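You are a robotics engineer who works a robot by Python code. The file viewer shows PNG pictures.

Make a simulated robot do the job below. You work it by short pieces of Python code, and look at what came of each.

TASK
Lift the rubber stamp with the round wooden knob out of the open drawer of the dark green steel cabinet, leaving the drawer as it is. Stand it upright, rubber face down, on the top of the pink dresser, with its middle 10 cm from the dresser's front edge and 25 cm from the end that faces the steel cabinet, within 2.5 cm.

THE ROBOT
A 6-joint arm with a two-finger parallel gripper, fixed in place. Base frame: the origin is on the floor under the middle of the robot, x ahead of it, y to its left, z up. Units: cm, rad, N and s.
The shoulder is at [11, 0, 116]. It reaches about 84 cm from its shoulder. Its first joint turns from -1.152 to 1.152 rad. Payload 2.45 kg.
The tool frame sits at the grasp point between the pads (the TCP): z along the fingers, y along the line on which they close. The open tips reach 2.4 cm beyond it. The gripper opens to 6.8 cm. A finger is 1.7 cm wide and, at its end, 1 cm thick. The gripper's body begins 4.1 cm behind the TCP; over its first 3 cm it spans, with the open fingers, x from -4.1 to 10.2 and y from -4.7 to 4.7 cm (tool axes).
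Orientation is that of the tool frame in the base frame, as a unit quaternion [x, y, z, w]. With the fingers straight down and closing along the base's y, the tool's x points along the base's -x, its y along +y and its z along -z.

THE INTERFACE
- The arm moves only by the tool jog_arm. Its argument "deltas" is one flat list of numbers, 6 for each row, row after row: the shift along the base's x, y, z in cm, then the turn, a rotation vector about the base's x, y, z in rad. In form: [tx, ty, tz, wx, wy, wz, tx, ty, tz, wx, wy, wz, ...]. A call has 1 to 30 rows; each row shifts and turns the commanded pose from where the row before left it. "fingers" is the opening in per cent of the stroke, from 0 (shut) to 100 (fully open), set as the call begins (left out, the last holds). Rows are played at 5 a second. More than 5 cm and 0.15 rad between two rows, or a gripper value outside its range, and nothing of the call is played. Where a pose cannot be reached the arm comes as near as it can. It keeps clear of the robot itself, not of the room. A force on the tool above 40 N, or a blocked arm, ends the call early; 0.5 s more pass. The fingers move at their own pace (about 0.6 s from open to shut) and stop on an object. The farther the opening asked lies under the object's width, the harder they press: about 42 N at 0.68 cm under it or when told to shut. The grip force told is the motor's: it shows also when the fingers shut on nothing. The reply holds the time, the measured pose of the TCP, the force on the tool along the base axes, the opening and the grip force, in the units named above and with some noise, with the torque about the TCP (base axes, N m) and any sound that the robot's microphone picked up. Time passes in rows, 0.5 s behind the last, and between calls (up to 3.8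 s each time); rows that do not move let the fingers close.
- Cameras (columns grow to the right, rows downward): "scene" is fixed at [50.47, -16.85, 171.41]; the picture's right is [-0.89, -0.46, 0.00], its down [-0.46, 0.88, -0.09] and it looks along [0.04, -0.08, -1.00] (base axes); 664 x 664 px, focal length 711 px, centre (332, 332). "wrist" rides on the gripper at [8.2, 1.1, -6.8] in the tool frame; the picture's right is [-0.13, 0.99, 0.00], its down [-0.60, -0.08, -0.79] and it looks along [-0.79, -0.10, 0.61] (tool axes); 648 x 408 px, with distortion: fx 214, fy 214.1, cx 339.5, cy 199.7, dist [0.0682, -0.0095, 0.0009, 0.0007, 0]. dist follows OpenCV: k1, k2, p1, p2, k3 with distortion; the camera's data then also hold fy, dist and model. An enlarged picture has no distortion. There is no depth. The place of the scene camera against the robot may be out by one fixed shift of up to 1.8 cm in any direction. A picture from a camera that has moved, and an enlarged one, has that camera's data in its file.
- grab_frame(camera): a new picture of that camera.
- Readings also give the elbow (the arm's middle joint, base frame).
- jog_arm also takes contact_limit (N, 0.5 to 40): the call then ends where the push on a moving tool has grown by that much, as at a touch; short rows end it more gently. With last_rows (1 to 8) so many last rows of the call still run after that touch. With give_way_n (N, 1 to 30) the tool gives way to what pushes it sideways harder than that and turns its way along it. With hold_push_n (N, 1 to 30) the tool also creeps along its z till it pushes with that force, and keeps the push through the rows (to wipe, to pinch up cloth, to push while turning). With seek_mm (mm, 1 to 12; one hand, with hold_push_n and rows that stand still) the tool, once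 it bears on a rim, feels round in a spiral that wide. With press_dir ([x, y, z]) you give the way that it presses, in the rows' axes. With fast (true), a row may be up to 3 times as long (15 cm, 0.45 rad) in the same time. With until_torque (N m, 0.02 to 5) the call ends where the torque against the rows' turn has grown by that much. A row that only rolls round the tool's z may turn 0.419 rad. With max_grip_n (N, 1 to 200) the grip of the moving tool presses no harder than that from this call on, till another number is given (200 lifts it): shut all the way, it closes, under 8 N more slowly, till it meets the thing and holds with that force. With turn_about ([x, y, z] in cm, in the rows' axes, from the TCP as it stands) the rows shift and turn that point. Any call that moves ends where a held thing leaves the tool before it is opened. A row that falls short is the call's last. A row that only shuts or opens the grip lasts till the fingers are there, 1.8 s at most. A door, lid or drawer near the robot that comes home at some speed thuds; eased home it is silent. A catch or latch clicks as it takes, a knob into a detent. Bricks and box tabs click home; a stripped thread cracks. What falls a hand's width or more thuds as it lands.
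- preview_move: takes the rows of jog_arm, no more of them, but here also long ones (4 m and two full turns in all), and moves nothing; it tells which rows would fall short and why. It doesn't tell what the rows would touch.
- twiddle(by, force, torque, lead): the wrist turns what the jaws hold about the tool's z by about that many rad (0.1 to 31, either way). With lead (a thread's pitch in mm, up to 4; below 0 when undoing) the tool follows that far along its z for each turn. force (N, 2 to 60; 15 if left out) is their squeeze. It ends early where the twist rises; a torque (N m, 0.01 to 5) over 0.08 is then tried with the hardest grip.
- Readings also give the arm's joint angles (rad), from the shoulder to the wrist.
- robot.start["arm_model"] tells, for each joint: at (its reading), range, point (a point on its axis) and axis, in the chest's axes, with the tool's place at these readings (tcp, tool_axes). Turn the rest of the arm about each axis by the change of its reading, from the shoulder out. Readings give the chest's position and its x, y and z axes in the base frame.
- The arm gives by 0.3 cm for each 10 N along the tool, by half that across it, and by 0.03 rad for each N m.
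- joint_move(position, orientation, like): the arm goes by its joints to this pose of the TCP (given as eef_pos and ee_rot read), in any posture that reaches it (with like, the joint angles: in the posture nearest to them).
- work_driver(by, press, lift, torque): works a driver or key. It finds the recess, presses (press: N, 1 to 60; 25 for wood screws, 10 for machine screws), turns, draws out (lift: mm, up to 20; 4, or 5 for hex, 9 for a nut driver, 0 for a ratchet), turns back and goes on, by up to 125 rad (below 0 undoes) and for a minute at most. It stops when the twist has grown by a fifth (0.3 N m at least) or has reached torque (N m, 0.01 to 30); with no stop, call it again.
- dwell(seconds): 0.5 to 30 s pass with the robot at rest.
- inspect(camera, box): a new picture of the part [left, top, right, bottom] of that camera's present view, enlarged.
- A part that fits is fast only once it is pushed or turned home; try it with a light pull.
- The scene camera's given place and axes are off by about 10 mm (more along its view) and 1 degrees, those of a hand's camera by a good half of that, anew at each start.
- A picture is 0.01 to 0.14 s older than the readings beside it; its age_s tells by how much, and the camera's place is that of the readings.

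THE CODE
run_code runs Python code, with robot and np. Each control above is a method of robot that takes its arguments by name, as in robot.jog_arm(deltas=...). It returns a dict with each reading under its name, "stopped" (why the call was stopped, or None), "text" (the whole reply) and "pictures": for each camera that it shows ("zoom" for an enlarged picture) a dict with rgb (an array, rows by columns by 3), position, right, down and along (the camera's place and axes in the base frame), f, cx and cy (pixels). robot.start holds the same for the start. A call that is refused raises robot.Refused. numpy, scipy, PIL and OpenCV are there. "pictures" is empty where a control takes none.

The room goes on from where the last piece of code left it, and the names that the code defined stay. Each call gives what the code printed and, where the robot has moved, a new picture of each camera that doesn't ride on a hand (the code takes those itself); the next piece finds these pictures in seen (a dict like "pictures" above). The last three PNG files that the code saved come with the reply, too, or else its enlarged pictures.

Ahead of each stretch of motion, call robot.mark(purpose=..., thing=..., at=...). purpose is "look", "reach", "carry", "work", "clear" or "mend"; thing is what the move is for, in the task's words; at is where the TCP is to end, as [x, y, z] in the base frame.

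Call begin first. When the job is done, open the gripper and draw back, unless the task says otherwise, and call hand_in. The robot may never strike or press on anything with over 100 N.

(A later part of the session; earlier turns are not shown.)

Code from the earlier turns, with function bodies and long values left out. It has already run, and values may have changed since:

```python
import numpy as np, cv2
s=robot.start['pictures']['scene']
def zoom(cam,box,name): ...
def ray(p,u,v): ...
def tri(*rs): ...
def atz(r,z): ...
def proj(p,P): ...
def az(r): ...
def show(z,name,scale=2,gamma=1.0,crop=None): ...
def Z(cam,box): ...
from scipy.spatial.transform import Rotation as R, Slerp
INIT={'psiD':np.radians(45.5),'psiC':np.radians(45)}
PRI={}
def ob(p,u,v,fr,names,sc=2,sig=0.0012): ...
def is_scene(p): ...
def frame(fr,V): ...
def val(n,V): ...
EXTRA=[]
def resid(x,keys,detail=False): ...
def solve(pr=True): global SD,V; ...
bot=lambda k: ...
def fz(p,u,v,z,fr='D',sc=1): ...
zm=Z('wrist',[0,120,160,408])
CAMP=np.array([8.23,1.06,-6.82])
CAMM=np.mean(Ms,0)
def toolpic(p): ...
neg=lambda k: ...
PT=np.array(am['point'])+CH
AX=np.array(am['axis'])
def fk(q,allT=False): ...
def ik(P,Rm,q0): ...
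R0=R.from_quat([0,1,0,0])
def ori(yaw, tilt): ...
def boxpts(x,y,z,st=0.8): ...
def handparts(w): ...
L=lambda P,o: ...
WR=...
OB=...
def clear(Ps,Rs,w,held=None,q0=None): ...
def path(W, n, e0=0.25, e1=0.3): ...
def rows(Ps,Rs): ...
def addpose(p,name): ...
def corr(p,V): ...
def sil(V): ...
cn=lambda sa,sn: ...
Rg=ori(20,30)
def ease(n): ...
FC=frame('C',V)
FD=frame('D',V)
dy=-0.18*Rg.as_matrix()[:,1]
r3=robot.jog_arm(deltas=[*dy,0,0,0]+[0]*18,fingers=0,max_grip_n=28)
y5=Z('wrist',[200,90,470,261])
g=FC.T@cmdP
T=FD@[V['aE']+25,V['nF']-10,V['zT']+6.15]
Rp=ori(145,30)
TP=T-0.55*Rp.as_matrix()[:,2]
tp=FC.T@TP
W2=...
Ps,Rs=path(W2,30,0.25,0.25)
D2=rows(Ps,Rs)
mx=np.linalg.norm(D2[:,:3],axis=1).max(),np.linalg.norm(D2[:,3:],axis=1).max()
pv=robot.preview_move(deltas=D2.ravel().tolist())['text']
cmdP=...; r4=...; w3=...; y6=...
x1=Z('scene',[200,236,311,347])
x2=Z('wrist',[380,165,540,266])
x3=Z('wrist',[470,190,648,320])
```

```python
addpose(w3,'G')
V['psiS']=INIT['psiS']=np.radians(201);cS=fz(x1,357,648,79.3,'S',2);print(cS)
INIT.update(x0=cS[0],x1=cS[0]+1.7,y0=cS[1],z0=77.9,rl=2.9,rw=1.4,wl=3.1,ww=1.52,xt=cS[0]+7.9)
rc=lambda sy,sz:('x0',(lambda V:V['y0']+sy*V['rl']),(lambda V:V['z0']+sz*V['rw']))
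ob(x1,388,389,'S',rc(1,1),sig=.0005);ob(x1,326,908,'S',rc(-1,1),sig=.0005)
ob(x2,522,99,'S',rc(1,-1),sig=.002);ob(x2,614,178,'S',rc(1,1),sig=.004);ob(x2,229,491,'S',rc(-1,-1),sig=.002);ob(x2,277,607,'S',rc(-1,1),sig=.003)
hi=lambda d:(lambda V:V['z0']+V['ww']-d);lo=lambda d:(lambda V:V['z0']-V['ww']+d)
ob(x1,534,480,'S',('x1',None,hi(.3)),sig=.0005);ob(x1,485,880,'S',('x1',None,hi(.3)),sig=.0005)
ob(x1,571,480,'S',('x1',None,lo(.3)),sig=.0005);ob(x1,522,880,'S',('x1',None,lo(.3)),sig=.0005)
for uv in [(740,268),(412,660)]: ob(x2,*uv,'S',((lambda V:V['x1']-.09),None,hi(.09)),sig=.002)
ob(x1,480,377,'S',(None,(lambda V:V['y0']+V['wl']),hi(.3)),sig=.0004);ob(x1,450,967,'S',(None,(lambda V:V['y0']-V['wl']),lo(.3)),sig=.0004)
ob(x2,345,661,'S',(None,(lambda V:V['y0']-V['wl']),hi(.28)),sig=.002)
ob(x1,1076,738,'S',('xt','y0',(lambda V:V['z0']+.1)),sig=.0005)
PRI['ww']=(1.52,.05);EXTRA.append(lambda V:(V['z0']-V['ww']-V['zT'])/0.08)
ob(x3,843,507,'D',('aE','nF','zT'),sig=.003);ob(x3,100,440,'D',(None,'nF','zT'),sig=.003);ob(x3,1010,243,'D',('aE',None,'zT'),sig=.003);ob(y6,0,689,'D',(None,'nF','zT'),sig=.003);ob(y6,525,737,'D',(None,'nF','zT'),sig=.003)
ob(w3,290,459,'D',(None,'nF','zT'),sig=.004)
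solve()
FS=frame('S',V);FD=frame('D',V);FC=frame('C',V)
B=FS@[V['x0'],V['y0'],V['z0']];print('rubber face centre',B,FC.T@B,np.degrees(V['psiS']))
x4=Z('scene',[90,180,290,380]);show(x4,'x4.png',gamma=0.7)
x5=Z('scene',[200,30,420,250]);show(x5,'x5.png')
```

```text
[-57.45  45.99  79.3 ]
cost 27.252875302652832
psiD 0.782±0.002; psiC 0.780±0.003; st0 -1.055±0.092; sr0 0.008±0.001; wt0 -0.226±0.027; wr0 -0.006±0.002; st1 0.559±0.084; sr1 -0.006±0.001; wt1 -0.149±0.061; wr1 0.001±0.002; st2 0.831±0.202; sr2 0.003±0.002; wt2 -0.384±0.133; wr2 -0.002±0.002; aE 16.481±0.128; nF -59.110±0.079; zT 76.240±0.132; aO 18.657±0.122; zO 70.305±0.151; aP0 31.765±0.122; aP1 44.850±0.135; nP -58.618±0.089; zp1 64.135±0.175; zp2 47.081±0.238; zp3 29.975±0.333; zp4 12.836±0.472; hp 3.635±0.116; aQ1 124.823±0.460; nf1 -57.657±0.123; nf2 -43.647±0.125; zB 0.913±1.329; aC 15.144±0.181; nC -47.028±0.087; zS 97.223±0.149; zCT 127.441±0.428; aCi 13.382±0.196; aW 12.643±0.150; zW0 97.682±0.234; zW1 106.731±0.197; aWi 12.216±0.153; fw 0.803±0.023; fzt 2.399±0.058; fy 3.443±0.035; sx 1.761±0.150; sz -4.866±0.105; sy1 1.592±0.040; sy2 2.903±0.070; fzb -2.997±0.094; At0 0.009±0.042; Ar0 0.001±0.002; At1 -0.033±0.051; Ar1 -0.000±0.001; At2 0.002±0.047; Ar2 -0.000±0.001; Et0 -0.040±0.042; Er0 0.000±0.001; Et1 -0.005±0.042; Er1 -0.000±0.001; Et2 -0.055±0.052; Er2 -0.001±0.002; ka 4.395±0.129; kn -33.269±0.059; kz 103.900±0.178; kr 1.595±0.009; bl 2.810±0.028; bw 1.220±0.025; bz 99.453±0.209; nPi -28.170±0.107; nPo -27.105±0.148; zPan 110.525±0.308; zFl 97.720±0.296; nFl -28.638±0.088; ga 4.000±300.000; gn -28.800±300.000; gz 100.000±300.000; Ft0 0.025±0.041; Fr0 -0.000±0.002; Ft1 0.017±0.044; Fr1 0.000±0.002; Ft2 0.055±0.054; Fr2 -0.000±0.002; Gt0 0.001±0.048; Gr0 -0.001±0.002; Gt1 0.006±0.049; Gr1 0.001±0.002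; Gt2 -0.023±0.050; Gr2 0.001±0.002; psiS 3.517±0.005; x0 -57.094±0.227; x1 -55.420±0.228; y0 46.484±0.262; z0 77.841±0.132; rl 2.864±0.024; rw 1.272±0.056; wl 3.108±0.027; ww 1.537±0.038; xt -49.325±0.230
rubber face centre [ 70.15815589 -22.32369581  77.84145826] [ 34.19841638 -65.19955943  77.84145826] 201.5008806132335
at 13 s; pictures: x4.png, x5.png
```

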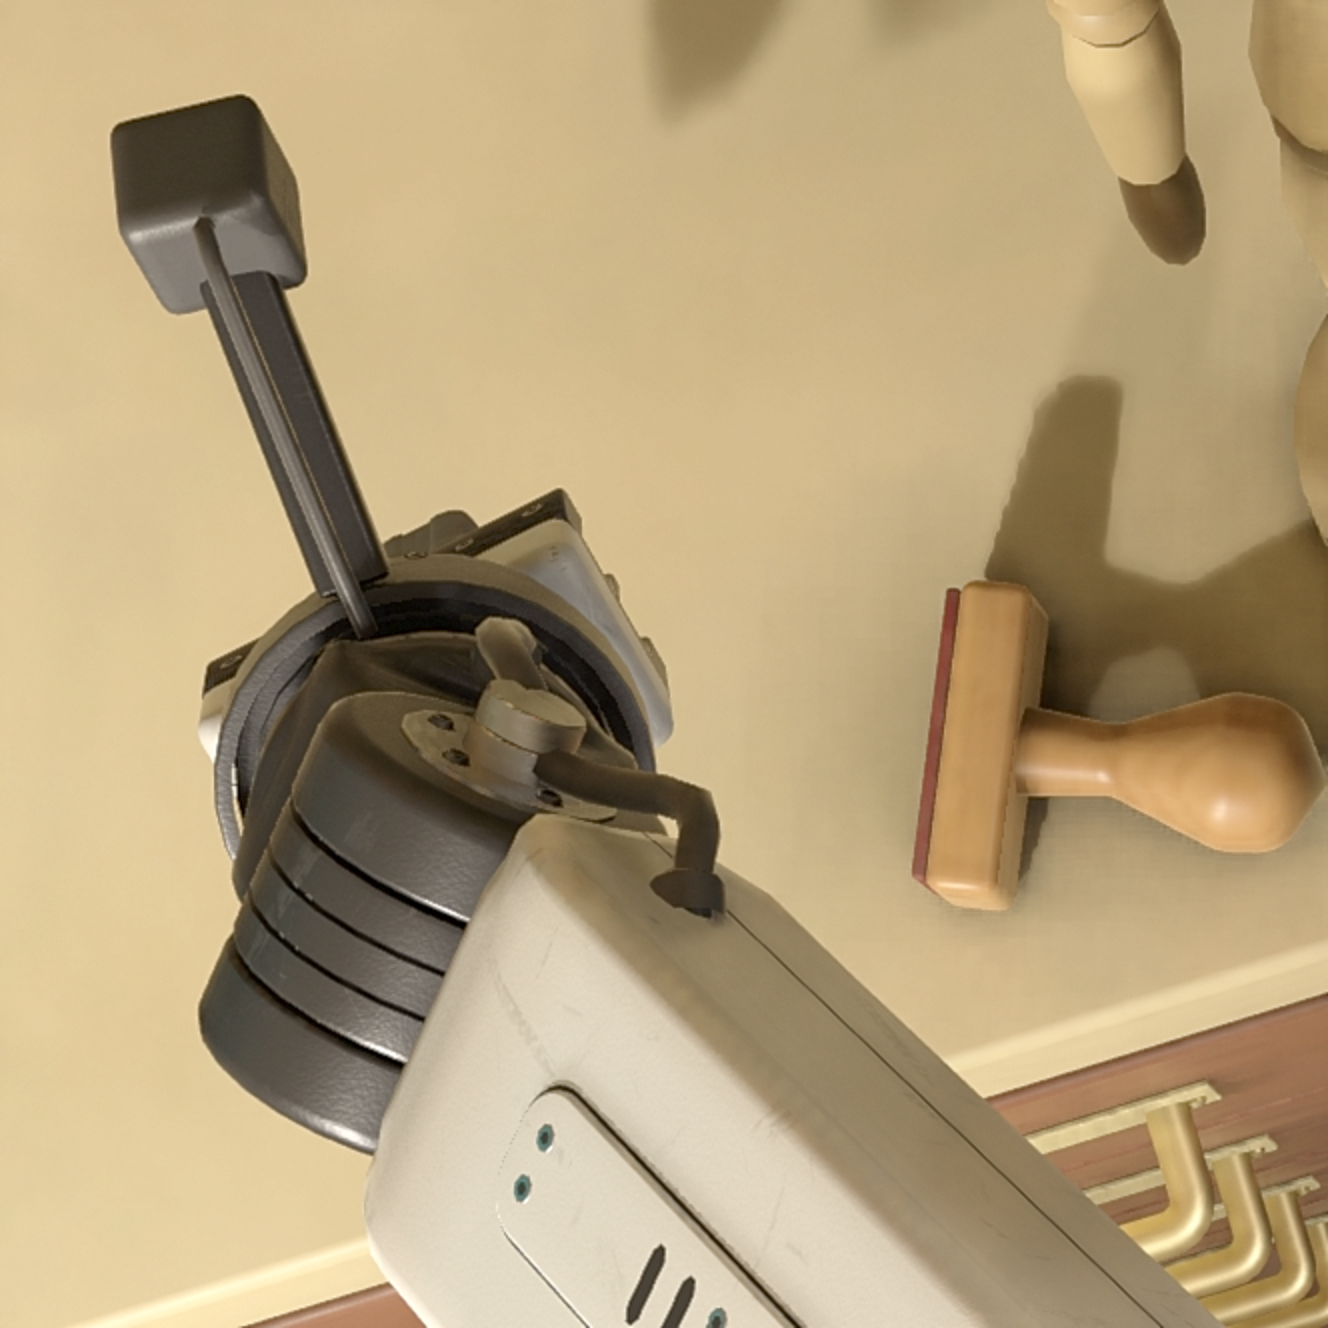

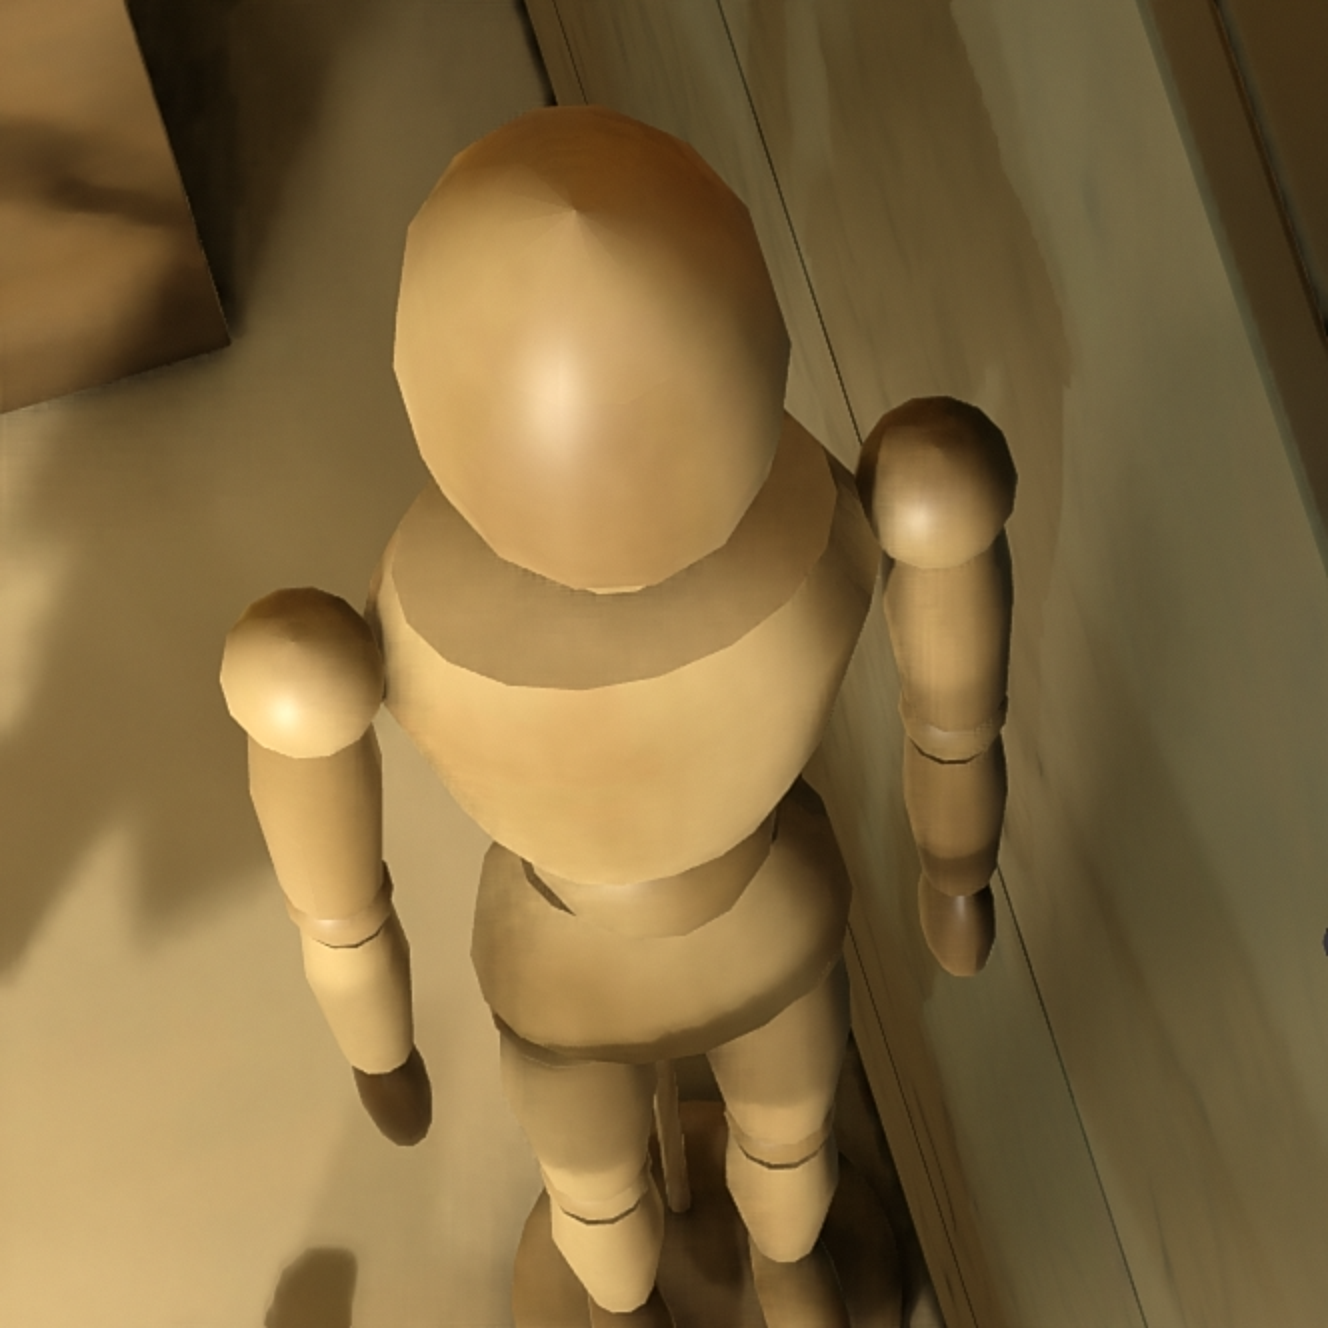

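```python
P_,e_=tri(ray(corr(zm,V),462/2,517/2),ray(corr(x5,V),962/2,972/2));print('far hand',FC.T@P_,e_)
print('near hand',fz(x5,412,1140,P_[2],'C',2),[fz(x5,575,212,z,'C',2) for z in (122,126,130)], 'base',fz(s,632,490,78,'C',2))
def handparts(w):
    h=w/2
    camb=boxpts((-1.4,1.4),(-1.4,1.4),(-2.6,.2))@CAMM.T+CAMP
    th=np.linspace(0,2*np.pi,24);fl=np.vstack([np.c_[3.8*np.cos(th),3.8*np.sin(th),np.full(24,z)] for z in (-8,-10,-12,-14)])
    return {'fing':np.vstack([boxpts((-.85,.85),(h,h+1.0),(0.8,2.4)),boxpts((-.85,.85),(-h-1.0,-h),(0.8,2.4)),boxpts((-1,1),(h,h+1.3),(-4.1,.8)),boxpts((-1,1),(-h-1.3,-h),(-4.1,.8))]),
      'rail':boxpts((-1.8,1.8),(-max(h+1.3,3.4),max(h+1.3,3.4)),(-6,-4.1)),'body':np.vstack([boxpts((-2.8,2.8),(-3.6,3.6),(-10,-5.5)),boxpts((-4.1,-2),(-1.8,1.8),(-10,-4.1)),fl]),'cam':np.vstack([camb,boxpts((3,9),(0,1.8),(-11,-8))])}
u_=PT[3]-PT[1];u_/=np.linalg.norm(u_)
UA=PT[1]+boxpts((5,34),(-4.2,4.2),(-4.2,4.2),1.2)@np.array([u_,AX[1],np.cross(u_,AX[1])])
FA=L(boxpts((-30,-3),(-3.5,3.5),(-3.6,3.6),1.2),PT[5])
OB.pop('manikin',None)
OB.update(mbase=((17.4,26),(-72.3,-63.7),(76,80)),mlegs=((19,24.5),(-69.6,-66.4),(76,104)),mtop=((16.4,27),(-70.3,-65.7),(P_[2]-.5,128)),dresser=((16.5,140),(-110,-59),(0,76.24)))
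def clear(Ps,Rs,w,held=None,q0=None):
    q=np.array(q0);hp=handparts(w)
    if held is not None: hp['held']=held
    for i,(P,Rr) in enumerate(zip(Ps,Rs)):
        m=Rr.as_matrix();q,e=ik(P,m,q);Ts=fk(q,True);Rm,t=Ts[4]
        parts={k:v@m.T+P for k,v in hp.items()};parts['wrist']=WR@Rm.T+t;parts['fore']=FA@Rm.T+t;parts['upper']=UA@Ts[1][0].T+Ts[1][1]
        res=[]
        for k,v in parts.items():
            c=v@FC
            for n,b in OB.items():
                b=np.array(b);res.append((round(float(np.linalg.norm(np.maximum(0,np.maximum(b[:,0]-c,c-b[:,1])),axis=1).min()),1),k,n))
        res.sort();print(i,(FC.T@P).round(1),q.round(2),round(e,2),' | '.join('%.1f %s-%s'%x for x in res[:5]))
eS=FS[:,0];yawS=np.degrees(V['psiS'])-180;AL=18
Rg2=ori(yawS,-AL);G2=FS@[V['x1']+1.77,V['y0'],V['zT']+2.77];g2=FC.T@G2;pre=FC.T@(G2-3.2*Rg2.as_matrix()[:,2]);print(G2,g2,pre)
c=FC.T@np.array(r4['eef_pos'])
W3=[(*c,145,30),(39,-64.6,88.3,105,14),(35,-62.8,88.3,62,-2),(31,-62.7,85.5,28,-15),(*pre,yawS,-AL)]
Ps,Rs=path(W3,24,.2,.25);clear(Ps,Rs,3.6,q0=r4['joint angles']);D3=rows(Ps,Rs);print(np.linalg.norm(D3[:,:3],axis=1).max(),np.linalg.norm(D3[:,3:],axis=1).max())
clear([G2],[Rg2],3.6,q0=[.47,1.3,0,1,.4,.9,-.9])
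```

```text
far hand [ 16.66300728 -67.1797156   99.39      ] [0.03, 0.03]
near hand [ 26.4  -67.15  99.39] [array([ 20.98, -71.  , 122.  ]), array([ 21.33, -69.05, 126.  ]), array([ 21.68, -67.09, 130.  ])] base [ 21.72 -67.86  78.  ]
[ 66.95344228 -23.58612297  79.00997851] [ 31.03184916 -63.84428689  79.00997851] [ 30.12275869 -63.4552014   82.05335936]
0 [ 41.6 -68.6  85.6] [ 0.24  1.4   0.    0.79 -0.4   0.49 -2.46] 0.0 2.9 upper-panel | 6.8 fing-dresser | 7.0 upper-fwall | 7.0 upper-side | 7.5 wrist-mtop
1 [ 41.5 -68.5  85.6] [ 0.24  1.4   0.    0.79 -0.4   0.5  -2.44] 0.0 2.9 upper-panel | 6.9 fing-dresser | 7.0 upper-fwall | 7.0 upper-side | 7.6 wrist-mtop
2 [ 41.3 -68.2  85.9] [ 0.23  1.39  0.    0.79 -0.41  0.54 -2.39] 0.0 3.1 upper-panel | 7.1 fing-dresser | 7.2 upper-fwall | 7.2 upper-side | 7.9 wrist-mtop
3 [ 41.1 -67.7  86.3] [ 0.23  1.38  0.    0.79 -0.41  0.6  -2.31] 0.0 3.3 upper-panel | 7.4 upper-fwall | 7.4 upper-side | 7.5 fing-dresser | 8.3 wrist-mtop
4 [ 40.7 -67.   86.8] [ 0.22  1.37  0.    0.78 -0.4   0.68 -2.23] 0.0 3.5 upper-panel | 7.6 upper-side | 7.7 upper-fwall | 8.0 fing-dresser | 8.6 wrist-mtop
5 [ 40.3 -66.4  87.2] [ 0.22  1.36  0.    0.77 -0.38  0.76 -2.15] 0.0 3.7 upper-panel | 7.8 upper-fwall | 7.8 upper-side | 8.5 fing-dresser | 8.7 wrist-mtop
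6 [ 39.9 -65.7  87.7] [ 0.22  1.36  0.    0.76 -0.34  0.83 -2.07] 0.0 3.7 upper-panel | 7.9 upper-fwall | 7.9 upper-side | 8.3 cam-mtop | 8.6 wrist-mtop
7 [ 39.5 -65.1  88. ] [ 0.22  1.35  0.    0.75 -0.31  0.89 -2.  ] 0.0 3.8 upper-panel | 6.9 cam-mtop | 7.9 upper-fwall | 7.9 upper-side | 8.4 wrist-mtop
8 [ 39.  -64.6  88.3] [ 0.23  1.35  0.    0.74 -0.27  0.94 -1.93] 0.0 3.8 upper-panel | 5.4 cam-mtop | 7.9 cam-mlegs | 7.9 upper-side | 7.9 wrist-mtop
9 [ 38.6 -64.2  88.4] [ 0.24  1.35  0.    0.74 -0.23  0.99 -1.85] 0.0 3.8 upper-panel | 4.0 cam-mtop | 6.4 cam-mlegs | 7.3 wrist-mtop | 7.9 upper-fwall
10 [ 38.  -63.9  88.5] [ 0.25  1.35  0.    0.74 -0.18  1.02 -1.78] 0.0 2.9 cam-mtop | 3.8 upper-panel | 5.0 cam-mlegs | 6.5 wrist-mtop | 7.9 upper-fwall
11 [ 37.5 -63.6  88.5] [ 0.27  1.34  0.    0.75 -0.14  1.04 -1.7 ] 0.0 2.0 cam-mtop | 3.6 cam-mlegs | 3.9 upper-panel | 5.6 wrist-mtop | 7.8 body-mtop
12 [ 36.9 -63.3  88.5] [ 0.29  1.33  0.    0.77 -0.09  1.04 -1.63] 0.0 1.3 cam-mtop | 2.2 cam-mlegs | 4.0 upper-panel | 4.6 wrist-mtop | 7.1 body-mtop
13 [ 36.2 -63.1  88.4] [ 0.31  1.31  0.    0.8  -0.04  1.03 -1.56] 0.0 0.8 cam-mtop | 1.2 cam-mlegs | 3.4 wrist-mtop | 4.3 upper-panel | 6.1 body-mtop
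14 [ 35.5 -62.9  88.3] [ 0.33  1.29  0.    0.85  0.01  1.   -1.49] 0.0 0.1 cam-mtop | 0.3 cam-mlegs | 2.2 wrist-mtop | 4.7 upper-panel | 5.1 body-mtop
15 [ 34.8 -62.7  88.3] [ 0.35  1.26  0.    0.9   0.06  0.97 -1.43] 0.0 0.5 cam-mtop | 0.6 cam-mlegs | 0.8 wrist-mtop | 3.7 fore-mtop | 3.9 body-mtop
16 [ 34.  -62.6  88.2] [ 0.37  1.23  0.    0.97  0.11  0.92 -1.37] 0.0 0.7 wrist-mtop | 1.7 cam-mtop | 2.1 cam-mlegs | 2.4 fore-mtop | 2.6 body-mtop
17 [ 33.2 -62.4  88.1] [ 0.39  1.21  0.    1.03  0.17  0.86 -1.31] 0.0 0.0 wrist-mtop | 1.6 body-mtop | 2.1 fore-mtop | 2.2 wrist-mlegs | 3.1 cam-mtop
18 [ 32.4 -62.4  87.7] [ 0.42  1.19  0.    1.09  0.23  0.8  -1.26] 0.0 0.0 wrist-mtop | 0.9 body-mtop | 1.4 wrist-mlegs | 2.5 fore-mtop | 3.1 body-mlegs
19 [ 31.7 -62.5  86.9] [ 0.44  1.18  0.    1.13  0.29  0.73 -1.23] 0.0 0.0 wrist-mtop | 0.4 body-mtop | 0.7 wrist-mlegs | 2.1 body-mlegs | 2.4 fore-cab
20 [ 31.1 -62.6  85.8] [ 0.45  1.19  0.    1.16  0.34  0.67 -1.21] 0.0 0.0 wrist-mtop | 0.3 body-mtop | 0.7 wrist-mlegs | 1.6 fore-cab | 1.8 body-mlegs
21 [ 30.7 -62.9  84.4] [ 0.46  1.22  0.    1.16  0.38  0.62 -1.2 ] 0.0 0.3 wrist-mtop | 0.8 body-mtop | 1.0 fore-cab | 1.0 wrist-mlegs | 1.6 body-mlegs
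22 [ 30.4 -63.2  83.1] [ 0.47  1.25  0.    1.14  0.42  0.59 -1.21] 0.0 0.4 wrist-mtop | 0.6 fore-cab | 1.1 wrist-mlegs | 1.4 body-mlegs | 1.8 body-mtop
23 [ 30.2 -63.4  82.3] [ 0.48  1.27  0.    1.13  0.44  0.58 -1.21] 0.0 0.4 fore-cab | 0.4 wrist-mtop | 1.1 wrist-mlegs | 1.2 body-mlegs | 1.7 rail-mlegs
24 [ 30.1 -63.5  82.1] [ 0.48  1.28  0.    1.13  0.45  0.57 -1.21] 0.0 0.3 fore-cab | 0.4 wrist-mtop | 1.1 body-mlegs | 1.1 wrist-mlegs | 1.6 rail-mlegs
1.4679984032289821 0.12817384860641692
0 [ 31.  -63.8  79. ] [ 0.47  1.38  0.    1.02  0.44  0.57 -1.19] 0.0 0.2 fing-dresser | 0.7 wrist-mlegs | 0.8 fore-cab | 1.2 body-mlegs | 2.1 rail-mlegs
at 13 s; pictures: none, as the robot has not moved
```

```python
def ori(yaw,tilt,roll=0):
    return R.from_euler('z',yaw,degrees=True)*R.from_euler('x',-roll,degrees=True)*R.from_euler('y',tilt,degrees=True)*R0
AL=12;GA=6
Rg2=ori(yawS,-AL,GA);m=Rg2.as_matrix();print(FC.T@m)
w=2.7
tips=np.array([[sx*.85,sy*(w/2+t),2.4] for sx in(-1,1) for sy in(-1,1) for t in (0,1)])@m.T
tS=tips@FS
G2=FS@[V['x1']+0.42-tS[:,0].min(),V['y0'],V['zT']+0.12-tS[:,2].min()]
dep=(V['z0']-G2[2])/m[2,2];G2=G2-FS[:,1]*((m[:,2]*dep)@FS[:,1]);print('axis at tool z',dep)
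g2=FC.T@G2;pre=FC.T@(G2-2.8*m[:,2]);print(G2,g2,pre)
W3=[(*c,145,30,0),(39.7,-63.5,85.8,105,16,0),(36.3,-60.8,85.2,60,2,2),(32.3,-61.8,83.8,29,-9,5),(*pre,yawS,-AL,GA)]
Ps,Rs=path(W3,22,.2,.25);clear(Ps,Rs,2.7,q0=r4['joint angles']);D3=rows(Ps,Rs);print(np.linalg.norm(D3[:,:3],axis=1).max(),np.linalg.norm(D3[:,3:],axis=1).max())
clear([G2],[Rg2],2.7,q0=[.47,1.3,0,1,.4,.9,-.9])
print(robot.preview_move(deltas=D3.ravel().tolist())['text'])
```

```text
[[-0.90779851  0.39131549  0.15091077]
 [ 0.36489301  0.91430082 -0.17580415]
 [-0.20677273 -0.10452846 -0.97278921]]
axis at tool z 1.3102664391290617
[ 66.92256471 -23.45429951  79.11607131] [ 31.10256795 -63.72883256  79.11607131] [ 30.6800178  -63.23658093  81.83988109]
0 [ 41.6 -68.6  85.6] [ 0.24  1.4   0.    0.79 -0.4   0.49 -2.46] 0.0 2.9 upper-panel | 6.8 fing-dresser | 7.0 upper-fwall | 7.0 upper-side | 7.5 wrist-mtop
1 [ 41.5 -68.5  85.6] [ 0.24  1.4   0.    0.79 -0.4   0.5  -2.44] 0.0 2.9 upper-panel | 6.8 fing-dresser | 7.0 upper-fwall | 7.0 upper-side | 7.7 wrist-mtop
2 [ 41.4 -68.   85.6] [ 0.23  1.4   0.    0.79 -0.42  0.54 -2.36] 0.0 3.1 upper-panel | 6.9 fing-dresser | 7.2 upper-fwall | 7.2 upper-side | 8.1 wrist-mtop
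3 [ 41.2 -67.3  85.7] [ 0.22  1.39  0.    0.79 -0.43  0.61 -2.27] 0.0 3.2 upper-panel | 6.9 fing-dresser | 7.3 upper-side | 7.4 upper-fwall | 8.7 wrist-mtop
4 [ 40.9 -66.4  85.8] [ 0.21  1.38  0.    0.79 -0.43  0.68 -2.16] 0.0 3.4 upper-panel | 7.0 fing-dresser | 7.5 upper-fwall | 7.5 upper-side | 9.2 upper-dhandle
5 [ 40.6 -65.5  85.8] [ 0.2   1.38  0.    0.78 -0.41  0.75 -2.07] 0.0 3.5 upper-panel | 7.0 fing-dresser | 7.6 upper-fwall | 7.6 upper-side | 9.3 upper-dhandle
6 [ 40.2 -64.6  85.8] [ 0.2   1.38  0.    0.78 -0.38  0.81 -1.97] 0.0 3.5 upper-panel | 7.0 fing-dresser | 7.6 upper-side | 7.7 upper-fwall | 8.4 cam-mtop
7 [ 39.9 -63.9  85.8] [ 0.2   1.38  0.    0.78 -0.34  0.86 -1.89] 0.0 3.6 upper-panel | 7.0 fing-dresser | 7.3 cam-mtop | 7.7 upper-fwall | 7.7 upper-side
8 [ 39.5 -63.2  85.8] [ 0.21  1.38  0.    0.78 -0.3   0.91 -1.8 ] 0.0 3.5 upper-panel | 6.3 cam-mtop | 7.0 fing-dresser | 7.7 upper-fwall | 7.7 upper-side
9 [ 39.1 -62.5  85.7] [ 0.21  1.37  0.    0.78 -0.26  0.94 -1.71] 0.0 3.6 upper-panel | 5.5 cam-mtop | 6.5 cam-mlegs | 6.9 fing-dresser | 7.7 upper-fwall
10 [ 38.6 -62.   85.6] [ 0.22  1.36  0.    0.8  -0.22  0.95 -1.62] 0.0 3.6 upper-panel | 4.8 cam-mtop | 5.2 cam-mlegs | 6.8 fing-dresser | 7.8 upper-fwall
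11 [ 38.1 -61.6  85.4] [ 0.24  1.35  0.    0.83 -0.18  0.95 -1.53] 0.0 3.8 upper-panel | 4.2 cam-mlegs | 4.4 cam-mtop | 6.7 fing-dresser | 7.5 wrist-mtop
12 [ 37.5 -61.2  85.3] [ 0.25  1.33  0.    0.87 -0.14  0.93 -1.45] 0.0 3.6 cam-mlegs | 4.0 cam-mtop | 4.1 upper-panel | 6.6 fing-dresser | 6.6 wrist-mtop
13 [ 36.9 -61.   85.2] [ 0.27  1.31  0.    0.92 -0.09  0.9  -1.36] 0.0 2.9 cam-mlegs | 3.6 cam-mtop | 4.4 upper-panel | 5.8 wrist-mtop | 6.5 fing-dresser
14 [ 36.2 -60.8  85.2] [ 0.29  1.28  0.    0.97 -0.05  0.86 -1.29] 0.0 3.3 cam-mlegs | 4.0 cam-mtop | 4.7 wrist-mtop | 4.8 upper-panel | 6.5 fing-dresser
15 [ 35.5 -60.7  85.2] [ 0.31  1.26  0.    1.02 -0.01  0.81 -1.21] 0.0 3.6 wrist-mtop | 4.6 cam-mlegs | 5.2 cam-mtop | 5.3 upper-panel | 6.2 body-mtop
16 [ 34.6 -60.7  85.1] [ 0.33  1.23  0.    1.08  0.04  0.75 -1.14] 0.0 3.1 wrist-mtop | 5.2 body-mtop | 5.3 wrist-mlegs | 5.5 fore-mtop | 5.7 cam-mlegs
17 [ 33.7 -61.   84.8] [ 0.35  1.22  0.    1.13  0.07  0.69 -1.08] 0.0 2.7 wrist-mtop | 4.3 body-mtop | 4.5 wrist-mlegs | 4.8 fore-mtop | 5.9 upper-panel
18 [ 32.8 -61.4  84.3] [ 0.37  1.21  0.    1.16  0.11  0.63 -1.02] 0.0 2.2 wrist-mtop | 3.5 body-mtop | 4.0 wrist-mlegs | 4.4 fore-mtop | 4.8 body-mlegs
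19 [ 32.  -62.1  83.5] [ 0.39  1.23  0.    1.16  0.13  0.58 -0.98] 0.0 1.3 wrist-mtop | 3.0 body-mtop | 3.5 wrist-mlegs | 3.9 body-mlegs | 4.3 fore-mtop
20 [ 31.3 -62.7  82.6] [ 0.41  1.25  0.    1.15  0.15  0.54 -0.96] 0.0 1.0 wrist-mtop | 2.6 wrist-mlegs | 2.9 body-mtop | 3.0 body-mlegs | 3.6 fing-dresser
21 [ 30.8 -63.1  82. ] [ 0.42  1.26  0.    1.15  0.15  0.52 -0.94] 0.0 1.0 wrist-mtop | 2.1 wrist-mlegs | 2.5 body-mlegs | 3.0 fing-dresser | 3.1 rail-mlegs
22 [ 30.7 -63.2  81.8] [ 0.42  1.27  0.    1.14  0.16  0.52 -0.94] 0.0 1.1 wrist-mtop | 1.9 wrist-mlegs | 2.3 body-mlegs | 2.8 fing-dresser | 2.9 rail-mlegs
1.341026451866591 0.1297872346953864
0 [ 31.1 -63.7  79.1] [ 0.42  1.36  0.    1.04  0.15  0.52 -0.93] 0.0 0.1 fing-dresser | 1.9 wrist-mlegs | 2.3 body-mlegs | 2.4 wrist-mtop | 3.0 fing-mbase
every row is in reach
at 13 s; pictures: scene
```

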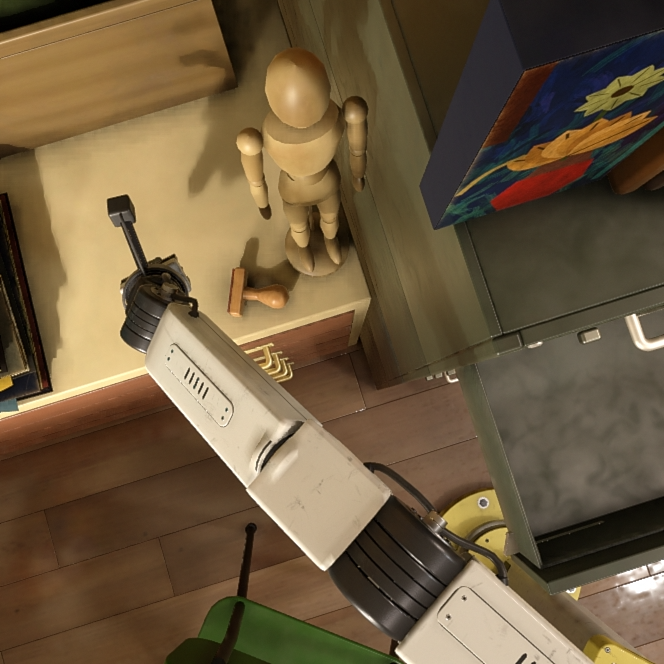

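```python
robot.mark(purpose='mend',thing='rubber stamp with the round wooden knob',at=G2.round(2).tolist())
Rs[0]=R.from_quat(r4['ee_rot']);D3=rows(Ps,Rs)
r5=robot.jog_arm(deltas=D3.ravel().tolist(),fingers=40);cmdP=Ps[-1];cmdR=Rs[-1]
print(r5['text'],cmdP,cmdR.as_quat())
w4=robot.grab_frame(camera='wrist')['pictures']['wrist'];show(w4,'w4.png')
v1=Z('wrist',[200,50,470,221]);show(v1,'v1.png',gamma=0.8)
v2=Z('scene',[180,170,460,450]);show(v2,'v2.png',gamma=0.8)
```

```text
t: 18.0
eef_pos: [66.31, -23.41, 81.71]
ee_rot: [-0.189, 0.975, -0.033, 0.114]
wrist_force: [-0.2, -0.1, 0.6]
torque: [-0.01, 0.01, 0.01]
gripper_width: 2.69
finger_force: 0.0
joint angles: [0.424, 1.269, 0.0, 1.145, 0.159, 0.508, -0.939]
elbow: [39.2, -12.59, 122.49]
joints allow a turn about the tool's z of: [3.84, -2.094]
chest position: [11.01, 0.0, 115.98]
chest axes: [[1.0, 0.0, 0.0], [0.0, 1.0, 0.0], [0.0, 0.0, 1.0]] [ 66.27599535 -23.40130553  81.83988109] [-0.19063009  0.97470753 -0.0316646   0.11226197]
at 18 s; pictures: scene, w4.png, v1.png, v2.png
```

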